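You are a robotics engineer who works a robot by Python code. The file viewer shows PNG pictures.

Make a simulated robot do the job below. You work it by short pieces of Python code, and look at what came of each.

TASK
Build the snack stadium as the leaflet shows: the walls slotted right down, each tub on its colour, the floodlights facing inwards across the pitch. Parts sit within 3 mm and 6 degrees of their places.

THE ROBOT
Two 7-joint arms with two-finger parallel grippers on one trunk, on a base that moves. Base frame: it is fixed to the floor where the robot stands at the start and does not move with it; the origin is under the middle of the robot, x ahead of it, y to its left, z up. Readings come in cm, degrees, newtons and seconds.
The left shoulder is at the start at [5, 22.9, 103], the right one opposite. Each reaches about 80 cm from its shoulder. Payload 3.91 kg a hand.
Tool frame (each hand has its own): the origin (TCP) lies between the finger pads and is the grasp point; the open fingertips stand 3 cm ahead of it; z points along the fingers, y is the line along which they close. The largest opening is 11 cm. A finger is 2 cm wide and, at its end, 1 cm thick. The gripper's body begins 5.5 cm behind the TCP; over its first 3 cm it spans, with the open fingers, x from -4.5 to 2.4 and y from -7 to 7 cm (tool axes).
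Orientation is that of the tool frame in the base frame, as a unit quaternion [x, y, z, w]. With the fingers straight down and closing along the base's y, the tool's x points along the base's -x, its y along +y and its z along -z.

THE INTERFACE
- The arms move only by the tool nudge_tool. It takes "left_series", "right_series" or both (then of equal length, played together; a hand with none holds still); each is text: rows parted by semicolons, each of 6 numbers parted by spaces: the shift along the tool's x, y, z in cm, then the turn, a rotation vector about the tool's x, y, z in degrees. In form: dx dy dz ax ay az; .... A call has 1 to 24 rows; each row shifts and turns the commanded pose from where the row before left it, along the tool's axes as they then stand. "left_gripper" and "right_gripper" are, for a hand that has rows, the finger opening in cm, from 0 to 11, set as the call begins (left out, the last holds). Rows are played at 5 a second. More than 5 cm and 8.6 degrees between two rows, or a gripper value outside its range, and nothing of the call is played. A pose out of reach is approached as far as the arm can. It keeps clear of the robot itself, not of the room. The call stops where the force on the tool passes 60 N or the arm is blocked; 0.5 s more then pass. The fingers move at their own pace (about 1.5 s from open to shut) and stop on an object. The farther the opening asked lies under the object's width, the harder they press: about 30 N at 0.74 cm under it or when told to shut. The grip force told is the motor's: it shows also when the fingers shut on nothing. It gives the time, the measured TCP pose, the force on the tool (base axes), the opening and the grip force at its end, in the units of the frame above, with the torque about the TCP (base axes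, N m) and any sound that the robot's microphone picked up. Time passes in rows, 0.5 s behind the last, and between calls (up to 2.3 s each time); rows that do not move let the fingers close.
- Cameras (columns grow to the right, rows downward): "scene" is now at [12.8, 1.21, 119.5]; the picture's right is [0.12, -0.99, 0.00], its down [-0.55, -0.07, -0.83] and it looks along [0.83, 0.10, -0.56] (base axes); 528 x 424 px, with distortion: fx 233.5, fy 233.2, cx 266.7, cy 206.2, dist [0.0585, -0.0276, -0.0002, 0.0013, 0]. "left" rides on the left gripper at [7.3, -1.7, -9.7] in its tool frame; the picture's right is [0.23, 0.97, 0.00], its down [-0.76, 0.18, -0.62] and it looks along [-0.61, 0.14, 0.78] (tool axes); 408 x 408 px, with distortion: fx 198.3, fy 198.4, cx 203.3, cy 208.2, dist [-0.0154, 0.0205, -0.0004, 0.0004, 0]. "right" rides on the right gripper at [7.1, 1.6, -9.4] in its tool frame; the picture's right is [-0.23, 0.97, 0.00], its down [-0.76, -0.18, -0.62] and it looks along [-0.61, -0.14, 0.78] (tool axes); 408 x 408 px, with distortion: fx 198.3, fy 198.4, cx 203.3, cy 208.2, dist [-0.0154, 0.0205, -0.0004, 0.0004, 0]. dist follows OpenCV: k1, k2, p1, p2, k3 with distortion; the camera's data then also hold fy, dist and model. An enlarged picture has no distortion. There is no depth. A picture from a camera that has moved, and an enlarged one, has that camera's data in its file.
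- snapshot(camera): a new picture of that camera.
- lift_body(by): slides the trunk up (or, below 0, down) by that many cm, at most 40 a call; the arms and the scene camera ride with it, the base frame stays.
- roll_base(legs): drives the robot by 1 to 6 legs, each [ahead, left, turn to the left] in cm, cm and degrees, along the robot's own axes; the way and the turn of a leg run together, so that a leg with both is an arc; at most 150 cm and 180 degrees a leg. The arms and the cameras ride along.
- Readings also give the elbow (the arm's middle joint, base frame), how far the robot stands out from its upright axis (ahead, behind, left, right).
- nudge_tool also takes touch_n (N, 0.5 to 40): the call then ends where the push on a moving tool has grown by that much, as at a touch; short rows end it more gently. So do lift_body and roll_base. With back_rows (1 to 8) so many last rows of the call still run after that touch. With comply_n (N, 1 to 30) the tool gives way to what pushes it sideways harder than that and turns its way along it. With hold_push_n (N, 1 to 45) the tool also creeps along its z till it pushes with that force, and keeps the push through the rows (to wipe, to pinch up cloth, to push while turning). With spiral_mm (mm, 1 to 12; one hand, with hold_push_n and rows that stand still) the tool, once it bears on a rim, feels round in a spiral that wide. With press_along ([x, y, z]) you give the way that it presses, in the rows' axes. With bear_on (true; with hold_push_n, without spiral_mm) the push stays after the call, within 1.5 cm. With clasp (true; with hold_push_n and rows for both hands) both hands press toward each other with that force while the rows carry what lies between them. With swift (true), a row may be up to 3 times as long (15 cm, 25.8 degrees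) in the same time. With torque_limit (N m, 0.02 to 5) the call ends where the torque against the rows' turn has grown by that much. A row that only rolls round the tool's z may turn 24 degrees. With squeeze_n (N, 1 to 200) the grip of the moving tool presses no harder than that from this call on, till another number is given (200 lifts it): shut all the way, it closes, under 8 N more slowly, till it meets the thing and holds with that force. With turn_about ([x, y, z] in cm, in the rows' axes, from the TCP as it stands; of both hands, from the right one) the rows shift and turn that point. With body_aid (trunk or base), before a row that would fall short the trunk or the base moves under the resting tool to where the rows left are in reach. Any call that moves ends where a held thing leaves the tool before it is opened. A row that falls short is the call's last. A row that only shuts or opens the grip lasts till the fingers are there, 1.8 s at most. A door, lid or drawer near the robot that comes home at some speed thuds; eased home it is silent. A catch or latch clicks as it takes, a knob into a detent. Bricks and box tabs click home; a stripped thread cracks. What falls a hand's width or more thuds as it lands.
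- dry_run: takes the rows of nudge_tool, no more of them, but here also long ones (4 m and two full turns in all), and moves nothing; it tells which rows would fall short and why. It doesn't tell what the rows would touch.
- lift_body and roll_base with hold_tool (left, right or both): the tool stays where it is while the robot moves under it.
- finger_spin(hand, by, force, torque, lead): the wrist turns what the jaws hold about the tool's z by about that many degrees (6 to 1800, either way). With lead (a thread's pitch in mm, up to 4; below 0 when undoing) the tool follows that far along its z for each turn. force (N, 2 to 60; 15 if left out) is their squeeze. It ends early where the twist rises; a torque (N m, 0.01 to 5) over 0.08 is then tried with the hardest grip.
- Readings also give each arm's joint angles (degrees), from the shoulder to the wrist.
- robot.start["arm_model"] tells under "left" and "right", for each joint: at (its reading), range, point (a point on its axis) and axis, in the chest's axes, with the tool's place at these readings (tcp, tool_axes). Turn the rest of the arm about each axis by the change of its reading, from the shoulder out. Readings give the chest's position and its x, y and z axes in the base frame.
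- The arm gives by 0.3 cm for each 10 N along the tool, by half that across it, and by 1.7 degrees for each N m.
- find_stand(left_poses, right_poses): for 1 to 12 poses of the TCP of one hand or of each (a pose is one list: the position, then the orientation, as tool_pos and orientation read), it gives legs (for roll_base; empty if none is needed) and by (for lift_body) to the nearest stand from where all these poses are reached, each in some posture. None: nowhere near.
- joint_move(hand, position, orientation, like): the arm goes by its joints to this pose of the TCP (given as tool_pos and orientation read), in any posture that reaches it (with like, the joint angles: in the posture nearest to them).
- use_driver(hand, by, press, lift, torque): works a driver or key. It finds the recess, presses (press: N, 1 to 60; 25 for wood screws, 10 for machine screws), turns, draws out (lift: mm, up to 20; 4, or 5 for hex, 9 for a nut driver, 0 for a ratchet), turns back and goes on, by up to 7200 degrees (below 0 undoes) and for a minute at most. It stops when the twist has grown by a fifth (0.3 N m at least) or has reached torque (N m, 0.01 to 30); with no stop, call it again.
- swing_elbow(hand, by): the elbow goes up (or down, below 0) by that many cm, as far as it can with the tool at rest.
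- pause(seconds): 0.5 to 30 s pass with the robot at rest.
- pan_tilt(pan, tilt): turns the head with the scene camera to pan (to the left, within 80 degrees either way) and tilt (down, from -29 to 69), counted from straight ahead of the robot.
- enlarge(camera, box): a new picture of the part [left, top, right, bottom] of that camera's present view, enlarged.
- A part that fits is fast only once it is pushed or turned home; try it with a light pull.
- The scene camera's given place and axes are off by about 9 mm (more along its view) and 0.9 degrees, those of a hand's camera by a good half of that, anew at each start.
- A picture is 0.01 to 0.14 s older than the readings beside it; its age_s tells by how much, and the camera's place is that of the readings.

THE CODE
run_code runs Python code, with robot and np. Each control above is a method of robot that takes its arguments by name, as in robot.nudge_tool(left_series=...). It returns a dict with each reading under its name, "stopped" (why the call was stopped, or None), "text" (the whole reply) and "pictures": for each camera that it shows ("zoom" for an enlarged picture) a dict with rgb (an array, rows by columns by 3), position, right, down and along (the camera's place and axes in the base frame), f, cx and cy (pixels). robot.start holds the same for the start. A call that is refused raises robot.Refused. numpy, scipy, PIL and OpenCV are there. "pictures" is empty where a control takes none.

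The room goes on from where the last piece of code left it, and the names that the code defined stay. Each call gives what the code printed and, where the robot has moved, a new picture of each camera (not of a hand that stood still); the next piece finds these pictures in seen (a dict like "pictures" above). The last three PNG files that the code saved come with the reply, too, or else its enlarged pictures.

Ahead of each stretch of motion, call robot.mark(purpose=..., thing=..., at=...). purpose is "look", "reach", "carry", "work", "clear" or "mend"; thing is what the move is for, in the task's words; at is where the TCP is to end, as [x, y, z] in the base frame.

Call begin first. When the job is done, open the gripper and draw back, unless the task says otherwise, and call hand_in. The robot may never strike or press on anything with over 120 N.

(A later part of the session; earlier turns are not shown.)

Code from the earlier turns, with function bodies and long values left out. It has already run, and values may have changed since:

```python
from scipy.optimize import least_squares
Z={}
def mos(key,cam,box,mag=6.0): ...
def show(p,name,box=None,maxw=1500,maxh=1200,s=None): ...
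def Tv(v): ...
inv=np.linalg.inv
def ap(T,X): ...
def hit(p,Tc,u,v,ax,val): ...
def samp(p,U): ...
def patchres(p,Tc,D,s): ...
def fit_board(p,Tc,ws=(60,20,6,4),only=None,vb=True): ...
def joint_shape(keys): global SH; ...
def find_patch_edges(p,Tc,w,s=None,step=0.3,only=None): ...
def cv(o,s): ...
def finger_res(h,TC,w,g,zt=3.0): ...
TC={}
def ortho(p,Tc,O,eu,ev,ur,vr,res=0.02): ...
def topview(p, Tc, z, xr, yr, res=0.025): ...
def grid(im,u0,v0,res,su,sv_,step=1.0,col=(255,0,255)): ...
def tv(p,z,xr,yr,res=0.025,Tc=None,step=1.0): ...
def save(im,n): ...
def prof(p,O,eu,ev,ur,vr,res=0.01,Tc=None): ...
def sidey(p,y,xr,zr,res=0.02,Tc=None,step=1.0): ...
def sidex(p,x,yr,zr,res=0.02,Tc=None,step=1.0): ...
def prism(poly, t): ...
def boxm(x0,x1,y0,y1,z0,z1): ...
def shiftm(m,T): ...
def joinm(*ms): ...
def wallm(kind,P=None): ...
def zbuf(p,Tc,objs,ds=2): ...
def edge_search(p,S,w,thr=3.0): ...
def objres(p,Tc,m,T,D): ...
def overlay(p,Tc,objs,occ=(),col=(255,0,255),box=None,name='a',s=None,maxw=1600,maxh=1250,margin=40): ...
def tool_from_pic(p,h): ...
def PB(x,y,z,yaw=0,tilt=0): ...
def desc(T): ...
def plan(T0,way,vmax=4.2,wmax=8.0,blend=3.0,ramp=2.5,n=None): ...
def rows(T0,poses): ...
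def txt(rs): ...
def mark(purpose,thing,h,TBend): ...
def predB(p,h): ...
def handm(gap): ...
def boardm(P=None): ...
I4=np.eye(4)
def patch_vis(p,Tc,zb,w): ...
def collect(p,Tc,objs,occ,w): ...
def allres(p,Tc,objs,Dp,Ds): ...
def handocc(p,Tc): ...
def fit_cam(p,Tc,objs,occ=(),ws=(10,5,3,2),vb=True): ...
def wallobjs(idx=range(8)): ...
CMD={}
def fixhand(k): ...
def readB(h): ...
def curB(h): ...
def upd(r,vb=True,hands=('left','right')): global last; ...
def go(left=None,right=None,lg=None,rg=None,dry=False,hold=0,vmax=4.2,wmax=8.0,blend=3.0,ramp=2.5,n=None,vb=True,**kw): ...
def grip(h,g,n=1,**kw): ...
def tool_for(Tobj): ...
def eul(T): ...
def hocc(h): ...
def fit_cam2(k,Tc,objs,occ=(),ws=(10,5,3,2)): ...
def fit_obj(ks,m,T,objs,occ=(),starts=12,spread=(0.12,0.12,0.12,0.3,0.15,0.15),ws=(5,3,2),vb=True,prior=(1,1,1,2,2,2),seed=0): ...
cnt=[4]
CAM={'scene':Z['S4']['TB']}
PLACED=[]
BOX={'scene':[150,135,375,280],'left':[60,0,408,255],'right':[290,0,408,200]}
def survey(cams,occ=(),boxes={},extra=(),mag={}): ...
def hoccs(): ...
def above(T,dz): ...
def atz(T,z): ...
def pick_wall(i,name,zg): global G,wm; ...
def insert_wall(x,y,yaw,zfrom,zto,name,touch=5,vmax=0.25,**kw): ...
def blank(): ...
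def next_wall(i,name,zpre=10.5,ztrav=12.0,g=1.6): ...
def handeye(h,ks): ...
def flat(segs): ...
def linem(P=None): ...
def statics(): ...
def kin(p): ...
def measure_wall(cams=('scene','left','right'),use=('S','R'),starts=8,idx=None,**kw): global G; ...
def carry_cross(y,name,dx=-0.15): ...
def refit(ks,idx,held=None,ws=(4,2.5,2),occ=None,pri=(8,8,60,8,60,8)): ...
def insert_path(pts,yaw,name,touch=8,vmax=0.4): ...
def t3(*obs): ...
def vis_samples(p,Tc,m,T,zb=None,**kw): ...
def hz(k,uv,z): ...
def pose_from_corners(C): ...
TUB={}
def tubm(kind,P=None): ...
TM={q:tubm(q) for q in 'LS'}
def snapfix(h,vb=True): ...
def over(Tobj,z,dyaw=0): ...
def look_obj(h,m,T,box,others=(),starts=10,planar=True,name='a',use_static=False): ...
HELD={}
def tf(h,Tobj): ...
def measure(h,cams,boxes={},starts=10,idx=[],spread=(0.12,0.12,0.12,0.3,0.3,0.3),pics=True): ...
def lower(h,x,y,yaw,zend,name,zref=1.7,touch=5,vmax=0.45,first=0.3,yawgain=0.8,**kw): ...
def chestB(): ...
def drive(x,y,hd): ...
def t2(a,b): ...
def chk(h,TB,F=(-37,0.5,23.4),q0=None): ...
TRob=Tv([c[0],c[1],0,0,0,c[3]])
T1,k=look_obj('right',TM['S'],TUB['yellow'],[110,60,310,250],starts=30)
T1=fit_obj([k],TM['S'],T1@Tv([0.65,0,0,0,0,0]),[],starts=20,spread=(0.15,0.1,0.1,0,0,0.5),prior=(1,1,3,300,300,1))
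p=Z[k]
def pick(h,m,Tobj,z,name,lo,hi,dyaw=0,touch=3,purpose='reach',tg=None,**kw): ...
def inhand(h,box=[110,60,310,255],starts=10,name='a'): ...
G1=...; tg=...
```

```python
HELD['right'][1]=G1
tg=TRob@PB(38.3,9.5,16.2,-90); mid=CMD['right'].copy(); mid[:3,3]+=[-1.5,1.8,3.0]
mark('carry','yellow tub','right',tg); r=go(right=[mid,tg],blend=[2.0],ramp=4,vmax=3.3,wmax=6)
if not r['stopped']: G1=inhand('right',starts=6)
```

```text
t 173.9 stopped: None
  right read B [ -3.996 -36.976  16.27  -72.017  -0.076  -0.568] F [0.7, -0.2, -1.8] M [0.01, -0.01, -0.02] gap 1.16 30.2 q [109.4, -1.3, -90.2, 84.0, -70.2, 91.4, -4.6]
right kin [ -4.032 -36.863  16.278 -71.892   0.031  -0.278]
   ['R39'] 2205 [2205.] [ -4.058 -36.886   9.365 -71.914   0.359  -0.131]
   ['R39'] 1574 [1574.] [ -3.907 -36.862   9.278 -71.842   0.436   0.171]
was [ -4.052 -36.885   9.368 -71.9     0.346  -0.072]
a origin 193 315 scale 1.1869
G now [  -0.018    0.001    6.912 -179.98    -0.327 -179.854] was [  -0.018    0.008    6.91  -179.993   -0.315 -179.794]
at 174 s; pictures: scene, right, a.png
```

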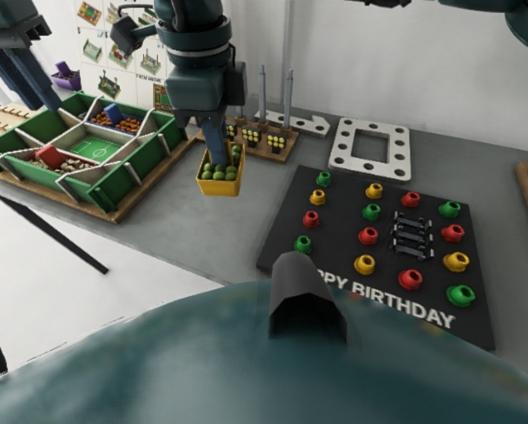

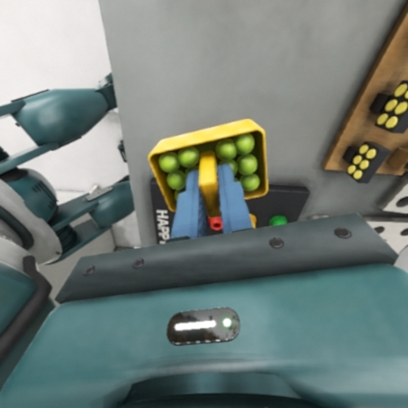

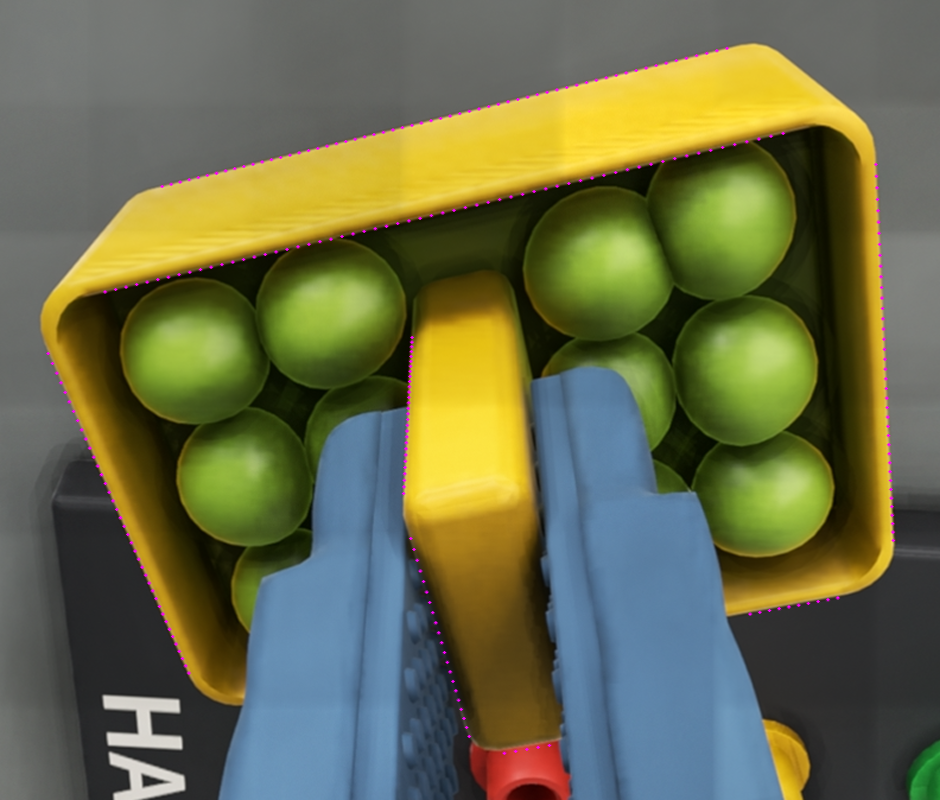

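```python
mark('carry','yellow tub','right',PB(0,10.5,16.2))
r=drive(-38.3,1,0)
BOX['scene']=[140,110,420,305]
ks,T=measure('right',['scene','right'],{'right':[0,0,408,255]})
```

```text
leg [8.38, 58.33, -17.8]
t 179.5 stopped: None
  left read B [ 3.71  35.697 21.09  -0.115  0.097 -0.13 ] F [0.6, 0.1, -0.2] M [0.01, 0.03, -0.02] gap 1.81 0.0 q [116.7, 65.7, -93.2, 101.0, -74.6, 108.6, -142.1]
  right read B [  0.153  10.416  16.3   -90.156   0.088  -0.505] F [0.3, -1.1, -0.8] M [0.02, 0.02, -0.01] gap 1.16 29.8 q [109.4, -1.1, -90.2, 84.2, -70.2, 91.4, -4.6]
chest [-38.121   1.134  23.546  -0.343  -0.023   0.033]
left [ 3.624 35.522 21.173 -0.028  0.022  0.012]
right [  0.159  10.426  16.314 -89.951   0.003  -0.339]
right kin [  0.159  10.426  16.314 -89.951   0.003  -0.339] - expected [0. 0. 0. 0. 0. 0.]
S40 cam n 30 5193 med 0.27 shift(B) [ 0.013 -0.02  -0.014] rot(B) [ 0.034 -0.003  0.005]
R40 cam n 0 2346 med 0.45 shift(B) [-0.025  0.08  -0.002] rot(B) [ 0.009 -0.099 -0.06 ]
right vision - expected [-0.014  0.083 -0.006 -0.06   0.009  0.099]
right at [  0.145  10.51   16.308 -90.011   0.012  -0.24 ]
pred [  0.124  10.494   9.398 -90.019   0.327  -0.034]
   ['S40', 'R40'] 2801 [ 900. 1901.] [  0.079  10.465   9.292 -90.095   0.404  -0.323]
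   ['S40', 'R40'] 2801 [ 900. 1901.] [  0.079  10.465   9.292 -90.095   0.404  -0.323]
refit med 0.30
 held [  0.069  10.464   9.286 -90.104   0.38   -0.41 ]
right vision - expected [-0.002  0.002  0.001  0.009 -0.003  0.006]
right at [  0.143  10.512  16.308 -90.001   0.009  -0.234]
G [  -0.049   -0.045    7.023 -179.899   -0.371  179.824]
a origin 217 78 scale 1.3228
b origin 769 583 scale 0.9036
at 179 s; pictures: scene, right, left, a.png, b.png
```

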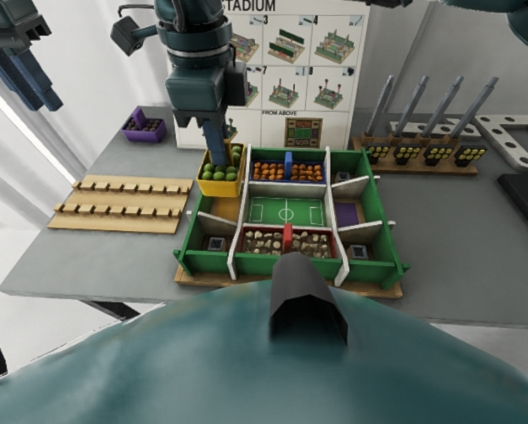

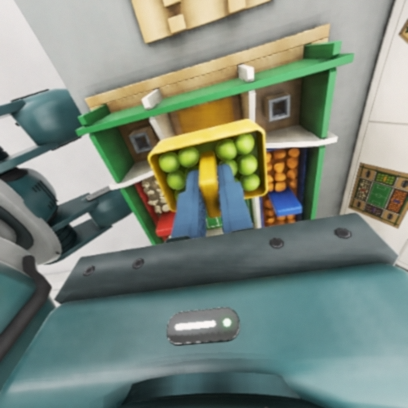

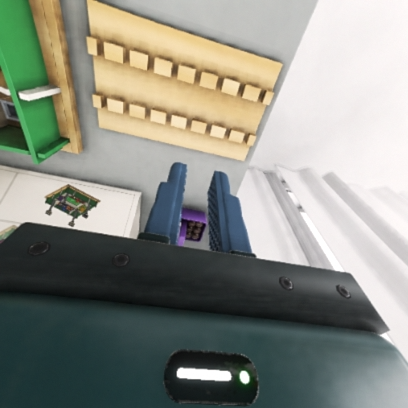

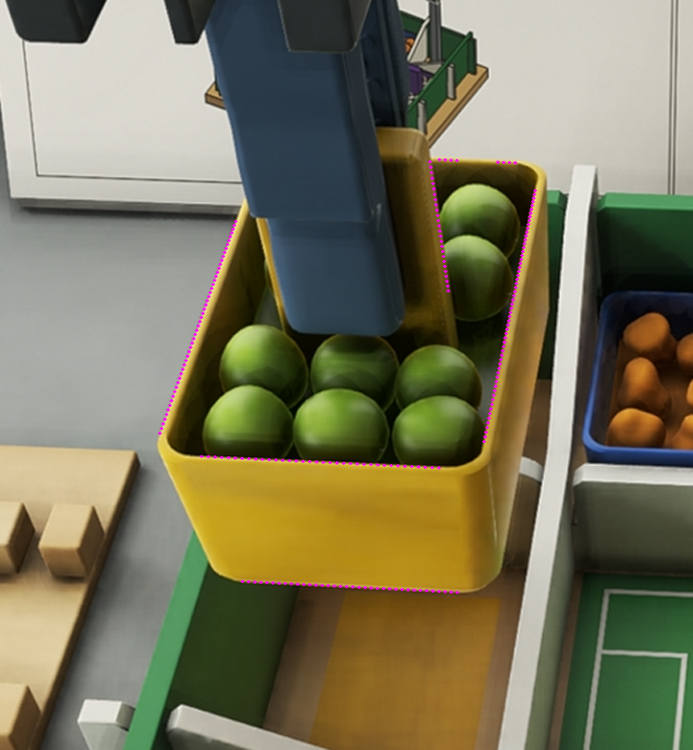

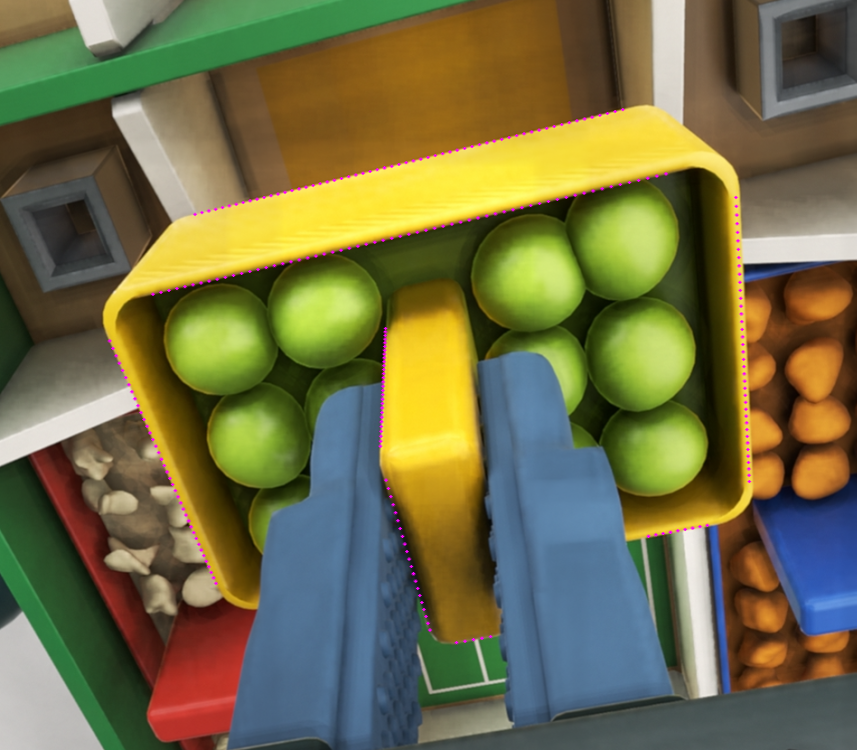

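```python
r=lower('right',0.02,11.52,-90,-0.2,'yellow tub into its bay',first=2.0,vmax=0.49)
ks,T=measure('right',['scene','right'],{'right':[0,0,408,255]},starts=6)
```

```text
t 184.7 stopped: stopped in row 22 (right hand): the force on the tool changed by as much as was asked; the commanded pose now lies on the row's line, as far along as the tool got
  right read B [ -0.144  11.392   7.12  -90.224   0.      0.   ] F [0.9, 1.1, -0.2] M [-0.03, 0.0, 0.02] gap 1.16 29.8 q [101.4, -3.2, -97.4, 86.6, -77.9, 82.8, -1.9]
  >> ["stopped in row 22 (right hand): the force on the tool changed by as much as was asked; the commanded pose now lies on the row's line, as far along as the tool got"]
  !! pose from readings right 0.42
right kin [  0.075  11.479   7.225 -90.049   0.056   0.08 ] - expected [0.218 0.087 0.105 0.175 0.056 0.08 ]
obj est [  0.039  11.436   0.202 -90.15    0.428  -0.097]
right kin [  0.075  11.479   7.225 -90.049   0.056   0.08 ] - expected [0. 0. 0. 0. 0. 0.]
S41 cam n 32 5131 med 0.27 shift(B) [-0.022 -0.037 -0.   ] rot(B) [ 0.023 -0.016 -0.002]
R41 cam n 0 1961 med 0.58 shift(B) [-0.102  0.118 -0.059] rot(B) [-0.069 -0.061  0.106]
right vision - expected [-0.076  0.102 -0.051  0.106 -0.069  0.061]
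right at [ -0.001  11.581   7.175 -89.943  -0.013   0.141]
pred [ -0.029  11.53    0.151 -90.044   0.359  -0.036]
   ['S41', 'R41'] 1207 [418. 789.] [ -0.031  11.513   0.169 -90.001   0.254  -0.039]
   ['S41', 'R41'] 1207 [418. 789.] [ -0.031  11.513   0.169 -90.002   0.258  -0.04 ]
refit med 0.30
 held [ -0.03   11.512   0.169 -89.992   0.25   -0.042]
right vision - expected [ 0.002  0.001  0.001  0.015  0.024 -0.011]
right at [  0.001  11.582   7.175 -89.928   0.012   0.129]
G [  -0.071   -0.047    7.006 -179.936   -0.238  179.829]
a origin 262 337 scale 1.6968
b origin 773 692 scale 1.0373
at 185 s; pictures: scene, right, a.png, b.png
```

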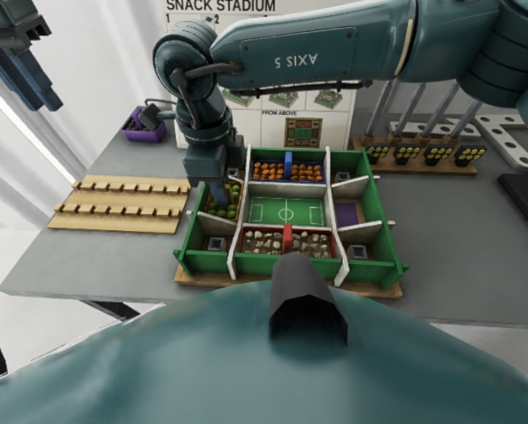

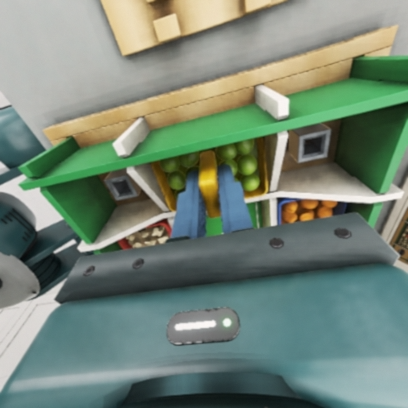

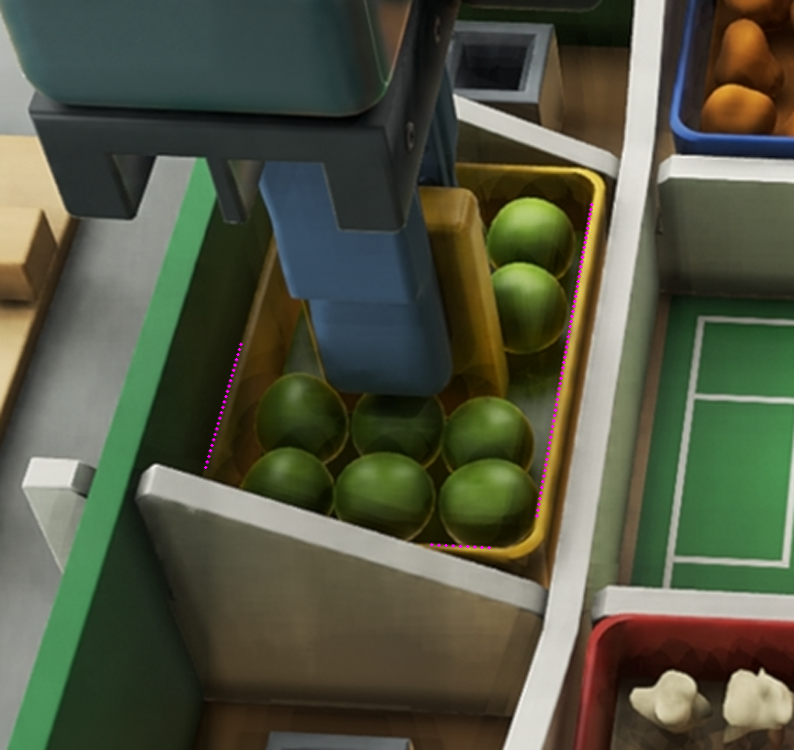

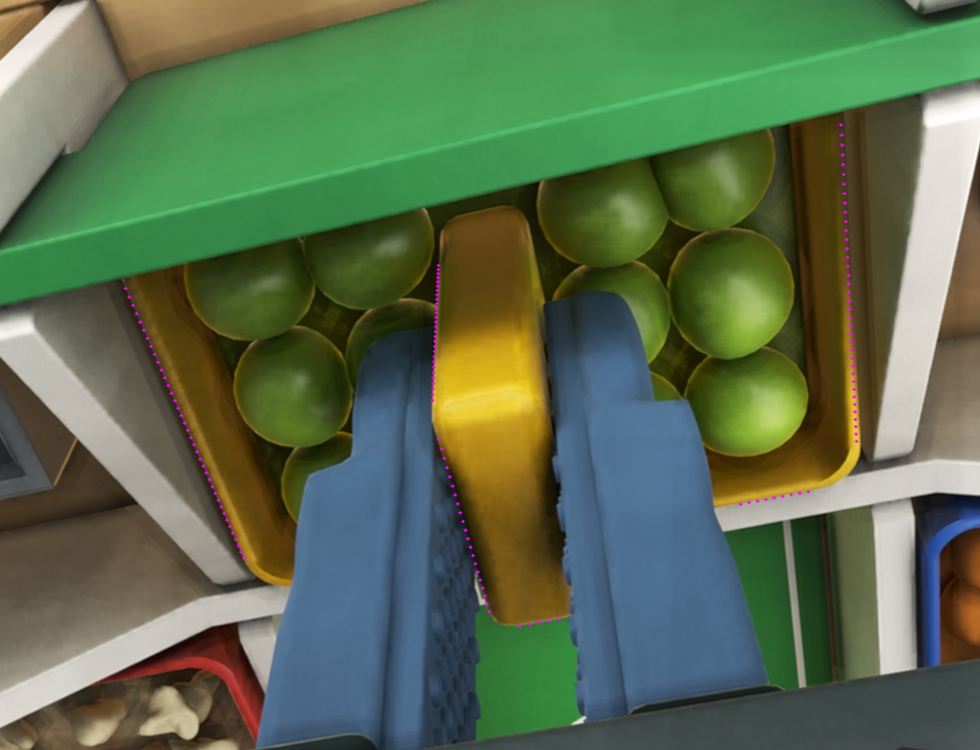

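```python
PLACED.append((TM['S'],T))
MP=dict(s=0.6,L=13.95,t=0.4,Lt=15.5,nk=0.9,nh=2.0,hw=2.3,ht=0.7,hh=4.9,hx=0.0)
def mastm(P=None):
    g=dict(MP); g.update(P or {}); s=g['s'];t=g['t']
    a=boxm(-s,s,-s,s,0.2,g['L']); E=a['E']; a['E']=E[(E[:,0,2]>1)|(E[:,1,2]>1)]
    b=boxm(-t,t,-t,t,g['L'],g['Lt']); E=b['E']; b['E']=E[np.abs(E[:,0,2]-E[:,1,2])>0.5]
    return joinm(a,b)
def headm(P=None):
    g=dict(MP); g.update(P or {}); n=g['nk']
    a=boxm(-n,n,-n,n,0,g['nh']); E=a['E']; a['E']=E[(E[:,0,2]<1)|(E[:,1,2]<1)]
    b=boxm(g['hx']-g['ht'],g['hx']+g['ht'],-g['hw'],g['hw'],g['nh'],g['hh']); E=b['E']; d=E[:,1]-E[:,0]; d/=np.linalg.norm(d,axis=1)[:,None]; E[:,0]+=d*0.15;E[:,1]-=d*0.15
    m=joinm(a,b); m['sil']=np.ones(len(m['E']),bool); return m
YS=[-19.4,-25.8,-32.2,-38.6]
MT=[Tv([23.55,y,-0.4,0,0,0]) for y in YS]; HT=[Tv([16.55,y,-0.4,0,0,0]) for y in YS]
HOLD=joinm(*[boxm(22.4,24.7,y-1.15,y+1.15,-0.4,2.0) for y in YS])
mos('S41m','scene',[350,65,500,185]); Z['S41m']['TB']=CAM['scene']
vk=['S2','S35m','S36','S41m','R2']; mk=list(MP)
for w in (5,3,2):
    ms=[mastm()]*4+[headm()]*4; Ts=MT+HT; DD={}
    for k in vk:
        p=Z[k]; zb=zbuf(p,p['TB'],list(zip(ms,Ts))+[(HOLD,I4)]+(PLACED[:8] if k not in('S2','R2') else [(TM['L'],TUB['blue'])])+handocc(p,p['TB']))
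        for i in range(8):
            if i==3 and k in('S2','S35m'): continue
            DD[k,i]=edge_search(p,vis_samples(p,p['TB'],ms[i],Ts[i],zb),w)
    def un(x):
        y=x[len(mk):].reshape(8,5); return {n:MP[n]+x[j] for j,n in enumerate(mk)},[Ts[i]@Tv([y[i,0],y[i,1],0,y[i,2],y[i,3],y[i,4]]) for i in range(8)]
    def f(x):
        P,T2=un(x); m2=[mastm(P)]*4+[headm(P)]*4; y=x[len(mk):].reshape(8,5)
        return np.concatenate([objres(Z[k],Z[k]['TB'],m2[i],T2[i],D) for (k,i),D in DD.items()]+[x*2,(y[4:,2:4]*20).ravel()])
    s=least_squares(f,np.zeros(len(mk)+40),loss='cauchy',f_scale=0.7,max_nfev=12); P,T2=un(s.x); MP.update(P); MT=T2[:4];HT=T2[4:]
print(np.median(np.abs(s.fun)),{k:round(float(v),3) for k,v in MP.items()})
for T_i in MT+HT: print(eul(T_i))
MM=mastm();HM=headm()
p=Z['S41m']; overlay(p,p['TB'],[(MM,t) for t in MT]+[(HM,t) for t in HT],[(HOLD,I4)]+PLACED,maxw=1400,maxh=1100);
```

```text
0.28200907896370075 {'s': 0.598, 'L': 13.997, 't': 0.4, 'Lt': 15.5, 'nk': 0.888, 'nh': 1.917, 'hw': 2.257, 'ht': 0.64, 'hh': 4.822, 'hx': 0.013}
[ 23.522 -19.378  -0.4     0.847  -0.138   0.01 ]
[ 23.5   -25.779  -0.4     0.937   0.027   0.025]
[ 23.514 -32.187  -0.4     0.477   0.011   0.02 ]
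[ 23.532 -38.596  -0.4    -0.92   -0.044   0.038]
[ 16.511 -19.405  -0.4     0.069   0.072  -0.026]
[ 16.514 -25.805  -0.4     0.066   0.021   0.02 ]
[ 16.517 -32.207  -0.4     0.2    -0.005   0.037]
[ 16.516 -38.603  -0.4     0.276  -0.047   0.063]
a origin 57 30 scale 1.6766
at 185 s; pictures: a.png
```

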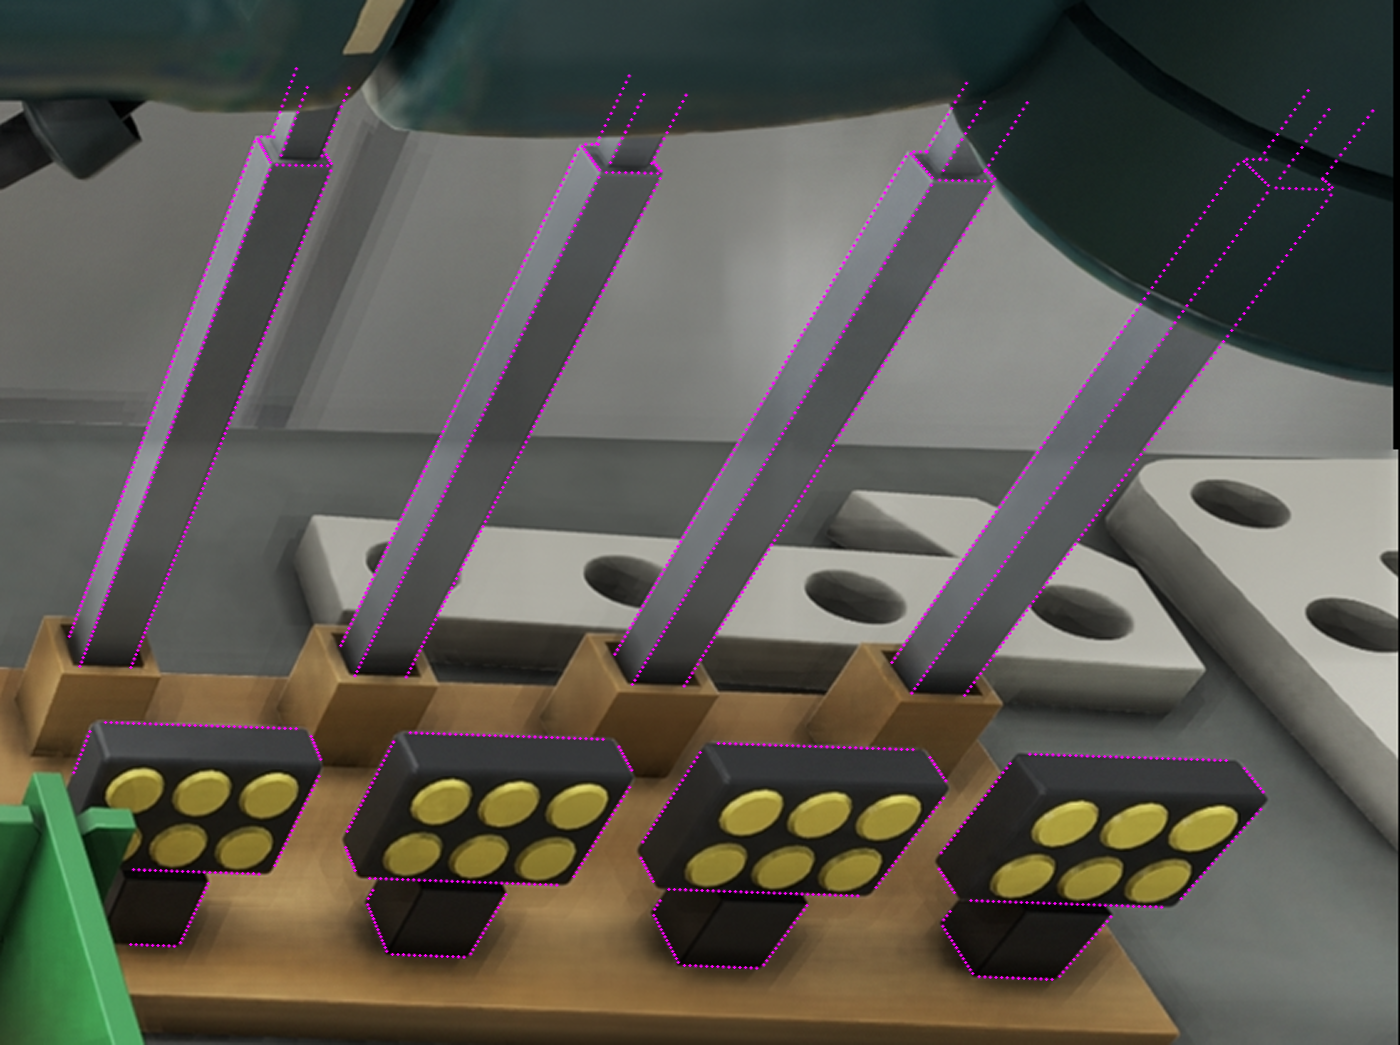

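```python
def back(T,d): return T@Tv([0,0,-d,0,0,0])
def mast_grip(i,tilt,z=11.6): return PB(MT[i][0,3]-0.9*np.sin(np.radians(tilt)),MT[i][1,3],z,0,tilt)
gm=mast_grip(3,25); pre=back(gm,7)
gp=Tv([24.817,36.787,0,0,0,-1.5])@PB(-0.35,0,5.5,0,13)
mark('clear','yellow tub','right',pre); grip('right',2.7); snapfix('right'); snapfix('left')
wr=[atz(CMD['right'],14),PB(11,-38.6,19,0,22),pre]; wl=[above(gp,8),above(gp,4.3)]
r=go(left=wl,right=wr,blend=2.5,dry=True)
if 'every row' in r['text']:
    mark('reach','purple tub','left',wl[-1])
    r=go(left=wl,right=wr,blend=2.5,lg=2.7)
    T1,k=look_obj('left',TM['S'],TUB['purple'],[110,60,310,250],starts=16)
```

```text
t 185.2 stopped: None
  right read B [ -0.122  11.388   7.13  -90.063  -0.004  -0.573] F [-0.7, 0.0, 0.6] M [0.0, 0.01, 0.04] gap 2.65 0.1 q [101.3, -3.2, -97.3, 86.2, -77.6, 83.0, -2.3]
right kin [ -0.045  11.51    7.243 -90.004   0.053  -0.503] - expected [-0.045 -0.072  0.068 -0.075  0.041 -0.632]
left kin [ 3.595 35.496 21.197 -0.028 -0.     0.037] - expected [-0.029 -0.026  0.024  0.001 -0.022  0.026]
19 rows; every row is in reach
t 189.4 stopped: None
  left read B [ 24.578  36.918   9.76   -1.366 -12.792  -0.061] F [0.0, -0.3, 0.1] M [-0.02, -0.01, 0.01] gap 2.73 0.1 q [98.1, 42.9, -96.5, 59.1, -87.8, 79.8, -164.6]
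  right read B [ 20.127 -38.821  17.61    0.224 -24.88   -0.084] F [-0.2, 0.5, 0.3] M [0.03, 0.02, 0.0] gap 2.65 0.1 q [104.4, 57.9, -91.1, 78.1, -93.3, 79.2, -159.8]
left kin [ 24.517  37.037   9.838  -1.242 -12.877   0.125]
   ['L42'] 2357 [2357.] [24.807 36.927 -1.418 -1.434  0.323  0.   ]
   ['L42'] 2317 [2317.] [24.8   36.939 -1.399 -1.397  0.313  0.001]
was [24.817 36.787 -1.456 -1.514  0.     0.   ]
a origin 195 63 scale 1.1713
at 189 s; pictures: scene, right, left, a.png
```

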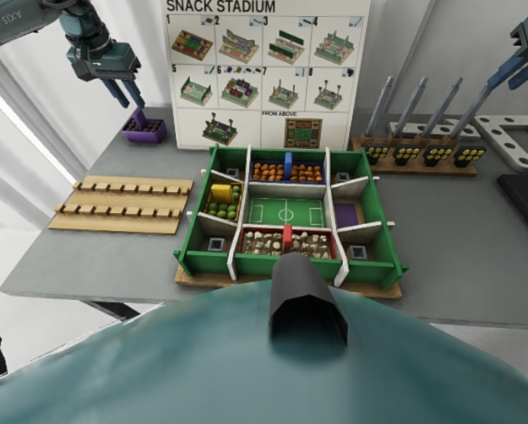

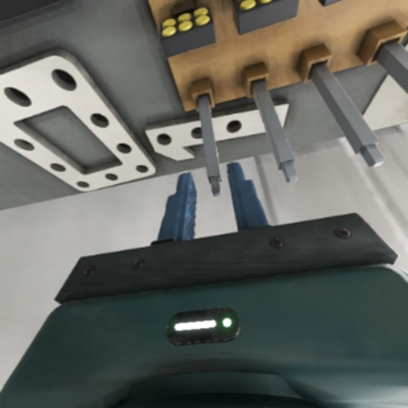

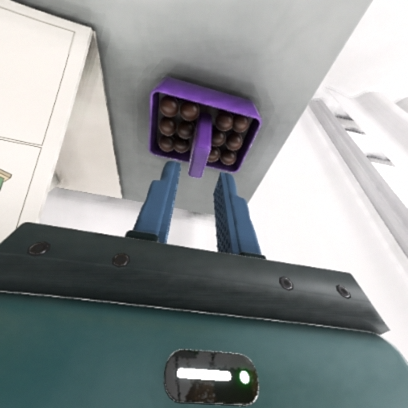

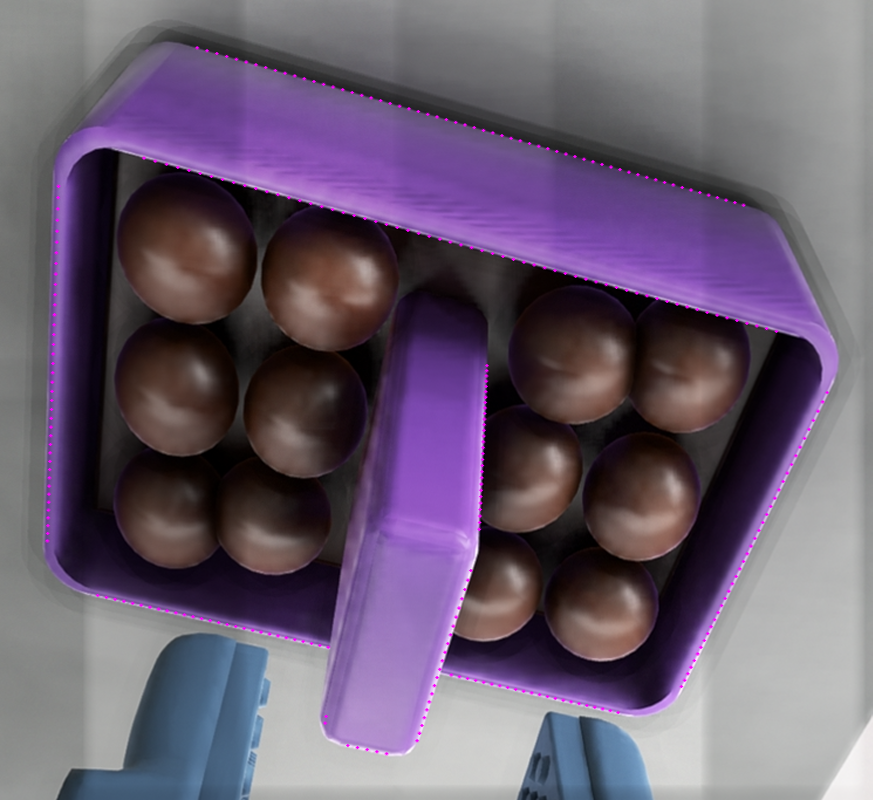

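```python
TUB['purple']=Tv([24.8,36.93,-1.42,0,0,-1.42])
gp=Tv([24.8,36.93,0,0,0,-1.42])@PB(-0.35,0,5.45,0,13)
if pick('left',TM['S'],TUB['purple'],None,'purple tub',0.8,1.3,tg=gp):
    tg=tf('left',Tv([0,-11.5,6.9,0,0,90]))
    way=[above(CMD['left'],5.5),tf('left',Tv([11,29,8.8,0,0,22])),tf('left',Tv([0,-11.5,8.8,0,0,90])),tg]
    r=go(left=way,blend=[2.0,5,1.8],ramp=4,vmax=3.7,wmax=7,dry=True)
    if 'every row' in r['text']:
        mark('carry','purple tub','left',tg); r=go(left=way,blend=[2.0,5,1.8],ramp=4,vmax=3.7,wmax=7)
        if not r['stopped']: ks,T=measure('left',['scene','left'],{'left':[0,0,408,255]})
```

```text
t 191.8 stopped: None
  left read B [ 24.507  36.667   5.23   -1.848 -12.909   0.012] F [-0.6, 0.8, 0.9] M [0.02, -0.01, 0.01] gap 2.73 0.1 q [93.5, 43.2, -97.0, 59.8, -88.9, 74.9, -164.4]
t 192.6 stopped: None
  left read B [ 24.478  36.658   5.23   -1.758 -13.261   0.057] F [-0.5, -0.2, 1.0] M [0.03, 0.02, 0.02] gap 1.17 29.9 q [93.5, 43.6, -97.0, 60.6, -89.2, 74.5, -164.0]
left kin [ 24.425  36.848   5.282  -1.787 -13.463   0.104] - expected [-0.025 -0.09  -0.168 -0.367 -0.463  0.104]
G [  1.198   0.082   6.605 179.647 -13.463 179.981]
22 rows; every row is in reach
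t 195.0 stopped: stopped in row 10 (left hand): the held thing left the tool; the commanded pose is now the measured one
  left read B [ 10.526  26.433  15.44   25.692 -13.365  -0.016] F [0.0, 0.3, 0.6] M [-0.03, -0.03, -0.01] gap 0.01 21.2 q [108.9, 51.3, -95.7, 103.6, -89.6, 93.3, -102.4]
  >> ['stopped in row 10 (left hand): the held thing left the tool; the commanded pose is now the measured one']
  !! pose from readings left 39.74
at 195 s; pictures: scene, left
```

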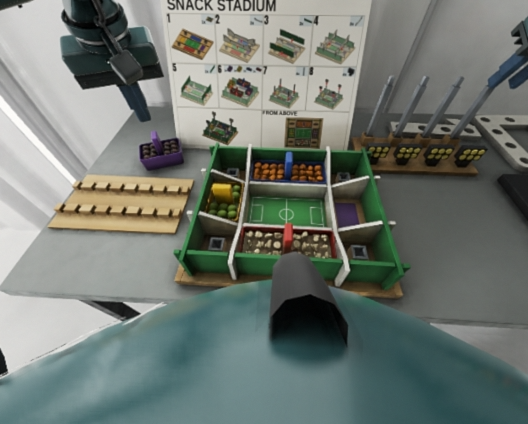

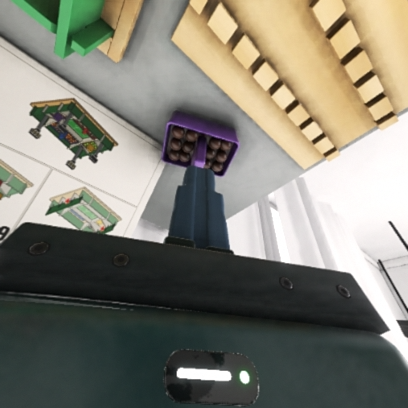

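```python
print([l for l in r['text'].split('\n') if not l.startswith(('right_','left_j'))])
snapfix('left')
mos('S43p','scene',[118,115,206,186]); Z['S43p']['TB']=CAM['scene']
cnt[0]+=1; p=mos('L43','left',[130,80,270,200]); p['TB']=CMD['left']@TC['left']
show(Z['S43p'],'a',s=1.8); show(Z['L43'],'b',s=1.2)
```

```text
['time_s: 195.0', 'left_tool_pos: [92.59, 39.49, 95.02]', 'left_orientation: [-0.078, 0.99, 0.009, 0.116]', 'left_ft_force: [0.0, 0.3, 0.6]', 'left_moment: [-0.03, -0.03, -0.01]', 'left_finger_gap: 0.01', 'left_grip_force: 21.2', 'left_elbow: [75.92, 66.19, 109.8]', "left joints allow a turn about the tool's z of: [70.0, -270.0]", 'trunk travel left (down, up): [-25.2, 25.1]', 'robot x, y, heading: [38.59, 29.78, -17.1]', 'stands out: [60.8, 29.5, 52.3, 53.9]', 'chest position: [38.78, 29.46, 103.28]', 'chest axes: [[0.9552, -0.2959, 0.0001], [0.2959, 0.9552, -0.0003], [0.0, 0.0003, 1.0]]', 'head pan, tilt: [4.0, 52.0]', 'stopped in row 10 (left hand): the held thing left the tool; the commanded pose is now the measured one']
left kin [ 10.4    26.348  15.712  25.833 -13.547   0.07 ] - expected [-0.126 -0.086  0.272  0.141 -0.182  0.087]
a origin 0 0 scale 1.8
b origin 0 0 scale 1.2
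at 195 s; pictures: a.png, b.png
```

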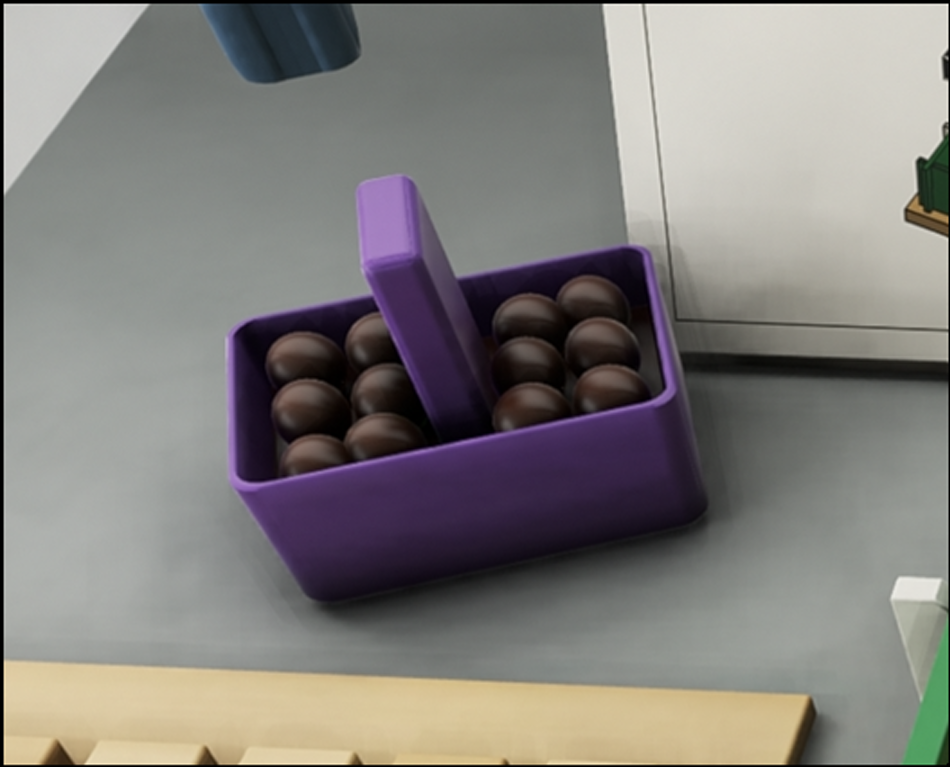

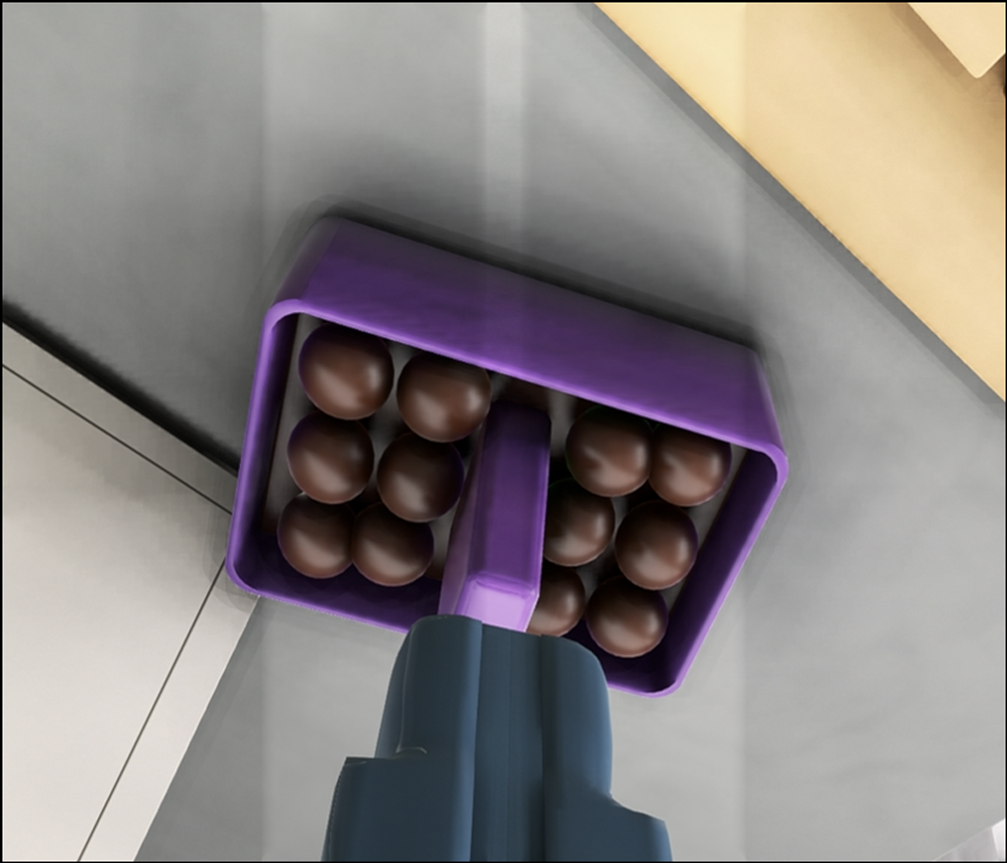

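```python
Lc=cv((0,0),1.2)
T0=pose_from_corners([hit(Z['L43'],Z['L43']['TB'],*Lc(*uv),2,1.95) for uv in [(795,448),(272,290),(220,585),(675,705)]])
T1=fit_obj(['L43','S43p'],TM['S'],T0,[],starts=20,spread=(0.2,0.2,0.05,0,0,1),prior=(1,1,3,300,300,1))
p=Z['L43']; overlay(p,p['TB'],[(TM['S'],T1)],handocc(p,p['TB']),maxw=700)
print('corner',ap(T1,[[3,-4.5,3.4],[3,4.5,3.4]]))
Sc=cv((0,0),1.8); print('leaflet bottom',hit(Z['S43p'],CAM['scene'],*Sc(720,358),2,-1.5))
mos('S43l','scene',[160,0,380,160],mag=4); Z['S43l']['TB']=CAM['scene']; show(Z['S43l'],'b',maxw=1000)
```

```text
[15.778 29.545  1.95 ] 22.704490344296005 8.952496507062344 6.148980589862666
   ['L43', 'S43p'] 2443 [1679.  764.] [15.808 29.511 -1.528 22.631  0.     0.   ]
   ['L43', 'S43p'] 2441 [1680.  761.] [15.807 29.51  -1.526 22.628  0.     0.   ]
   ['L43', 'S43p'] 2227 [1440.  787.] [15.858 29.445 -1.556 22.627  0.    -0.   ]
a origin 151 144 scale 1.3133
corner [[20.308 26.512  1.872]
 [16.845 34.819  1.872]]
leaflet bottom [20.445 25.779 -1.5  ]
b origin 0 0 scale 1.1351
at 195 s; pictures: a.png, b.png
```

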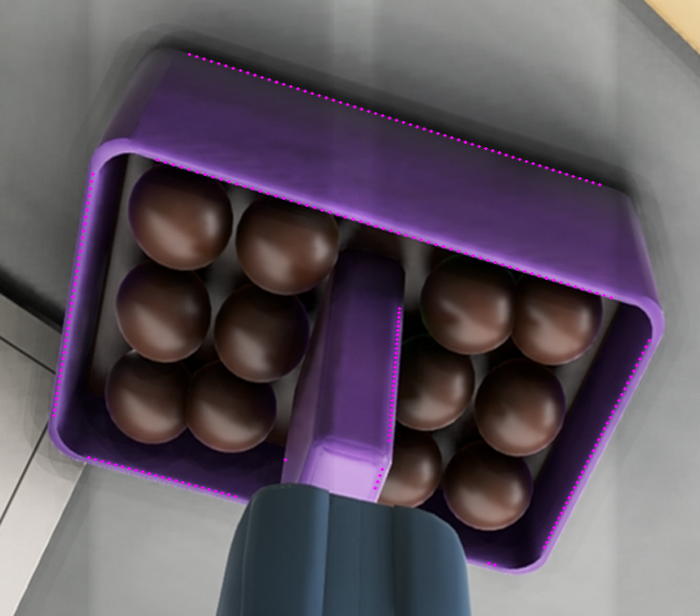

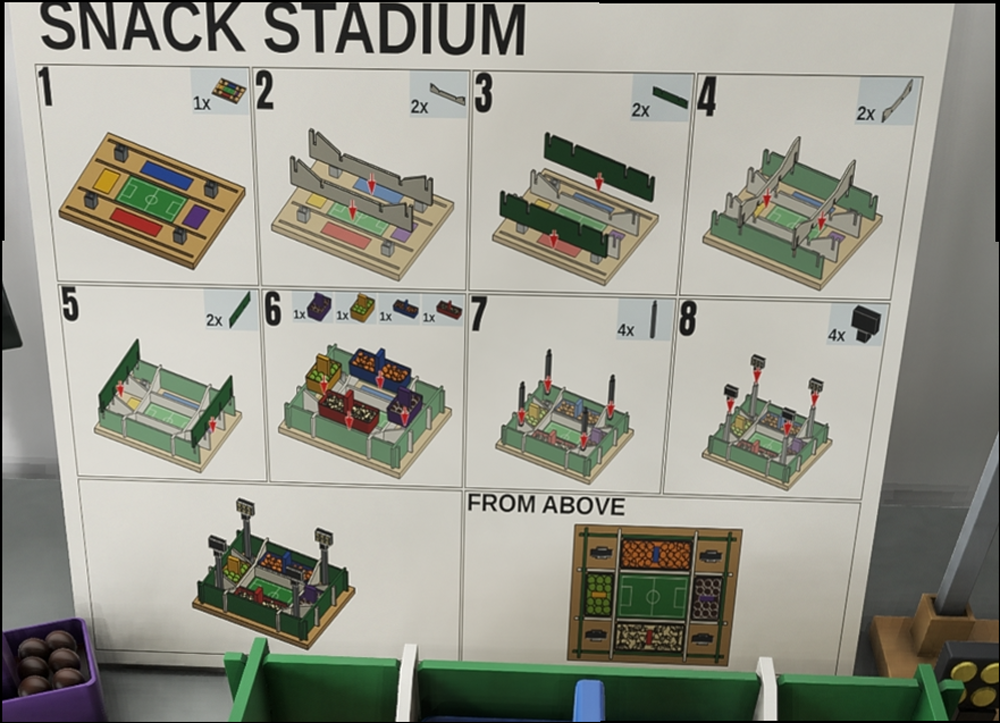

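```python
TUB['purple']=T1
gp=Tv([15.81,29.51,0,0,0,22.63])@PB(-0.28,0,5.35,0,10)
Gx=inv(gp)@T1
way=[above(gp,4.3),gp,above(gp,5),Tv([9,24,8.8,0,0,35])@inv(Gx),Tv([0,-11.5,8.8,0,0,90])@inv(Gx),Tv([0,-11.5,0.1,0,0,90])@inv(Gx)]
r=go(left=way,dry=True)
if 'every row' in r['text']:
    mark('mend','purple tub','left',gp)
    r=go(left=[above(gp,6.5),above(gp,4.2)],blend=1.5,lg=2.7,n=6); snapfix('left')
    if pick('left',TM['S'],T1,None,'purple tub',0.8,1.3,tg=gp,purpose='mend'):
        tg=above(CMD['left'],3.5); tg[0,3]-=0.6; mark('carry','purple tub','left',tg)
        r=go(left=[tg],vmax=1.2,hold=2)
        if not r['stopped']: G1=inhand('left',box=[100,30,310,255])
```

```text
19 rows; every row is in reach
t 196.6 stopped: None
  left read B [ 15.712  29.438   9.19   22.291 -10.009   0.314] F [0.0, 0.3, 0.0] M [-0.02, -0.01, 0.01] gap 2.69 0.0 q [100.7, 49.0, -97.6, 89.7, -92.0, 86.2, -116.7]
left kin [ 15.613  29.369   9.333  22.329 -10.049   0.386] - expected [ 0.061 -0.033 -0.217 -0.301 -0.049  0.386]
t 198.9 stopped: None
  left read B [15.743 29.333  5.03  22.109 -9.755 -0.233] F [-0.4, 0.5, -0.1] M [-0.03, 0.04, -0.02] gap 2.69 0.1 q [97.4, 49.2, -100.4, 90.2, -93.9, 80.7, -115.8]
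t 199.4 stopped: None
  left read B [15.74  29.343  5.04  22.109 -9.869 -0.239] F [-0.5, 0.5, 0.2] M [0.06, -0.03, 0.05] gap 1.15 30.0 q [97.4, 49.2, -100.4, 90.2, -94.0, 80.7, -115.8]
left kin [15.622 29.28   5.363 22.418 -9.936 -0.043] - expected [ 0.07  -0.122  0.013 -0.212  0.064 -0.043]
G [   0.933    0.148    6.832  179.776   -9.936 -179.919]
t 201.1 stopped: None
  left read B [15.19  29.366  8.63  22.109 -9.755 -0.233] F [-0.3, 0.8, -1.1] M [-0.01, -0.01, -0.01] gap 1.14 30.1 q [100.7, 50.2, -98.5, 91.6, -91.9, 85.0, -115.9]
left kin [ 15.078  29.425   8.704  22.396 -10.022  -0.098]
   ['L44'] 1691 [1691.] [15.136 29.547  1.874 22.691  0.248  0.471]
   ['L44'] 1691 [1691.] [15.136 29.547  1.874 22.69   0.248  0.471]
was [15.276 29.653  1.814 22.599 -0.085 -0.055]
a origin 191 388 scale 1.0063
G now [   1.09     0.103    6.744  179.683  -10.269 -179.377] was [   0.933    0.148    6.832  179.776   -9.936 -179.919]
at 201 s; pictures: scene, left, a.png
```

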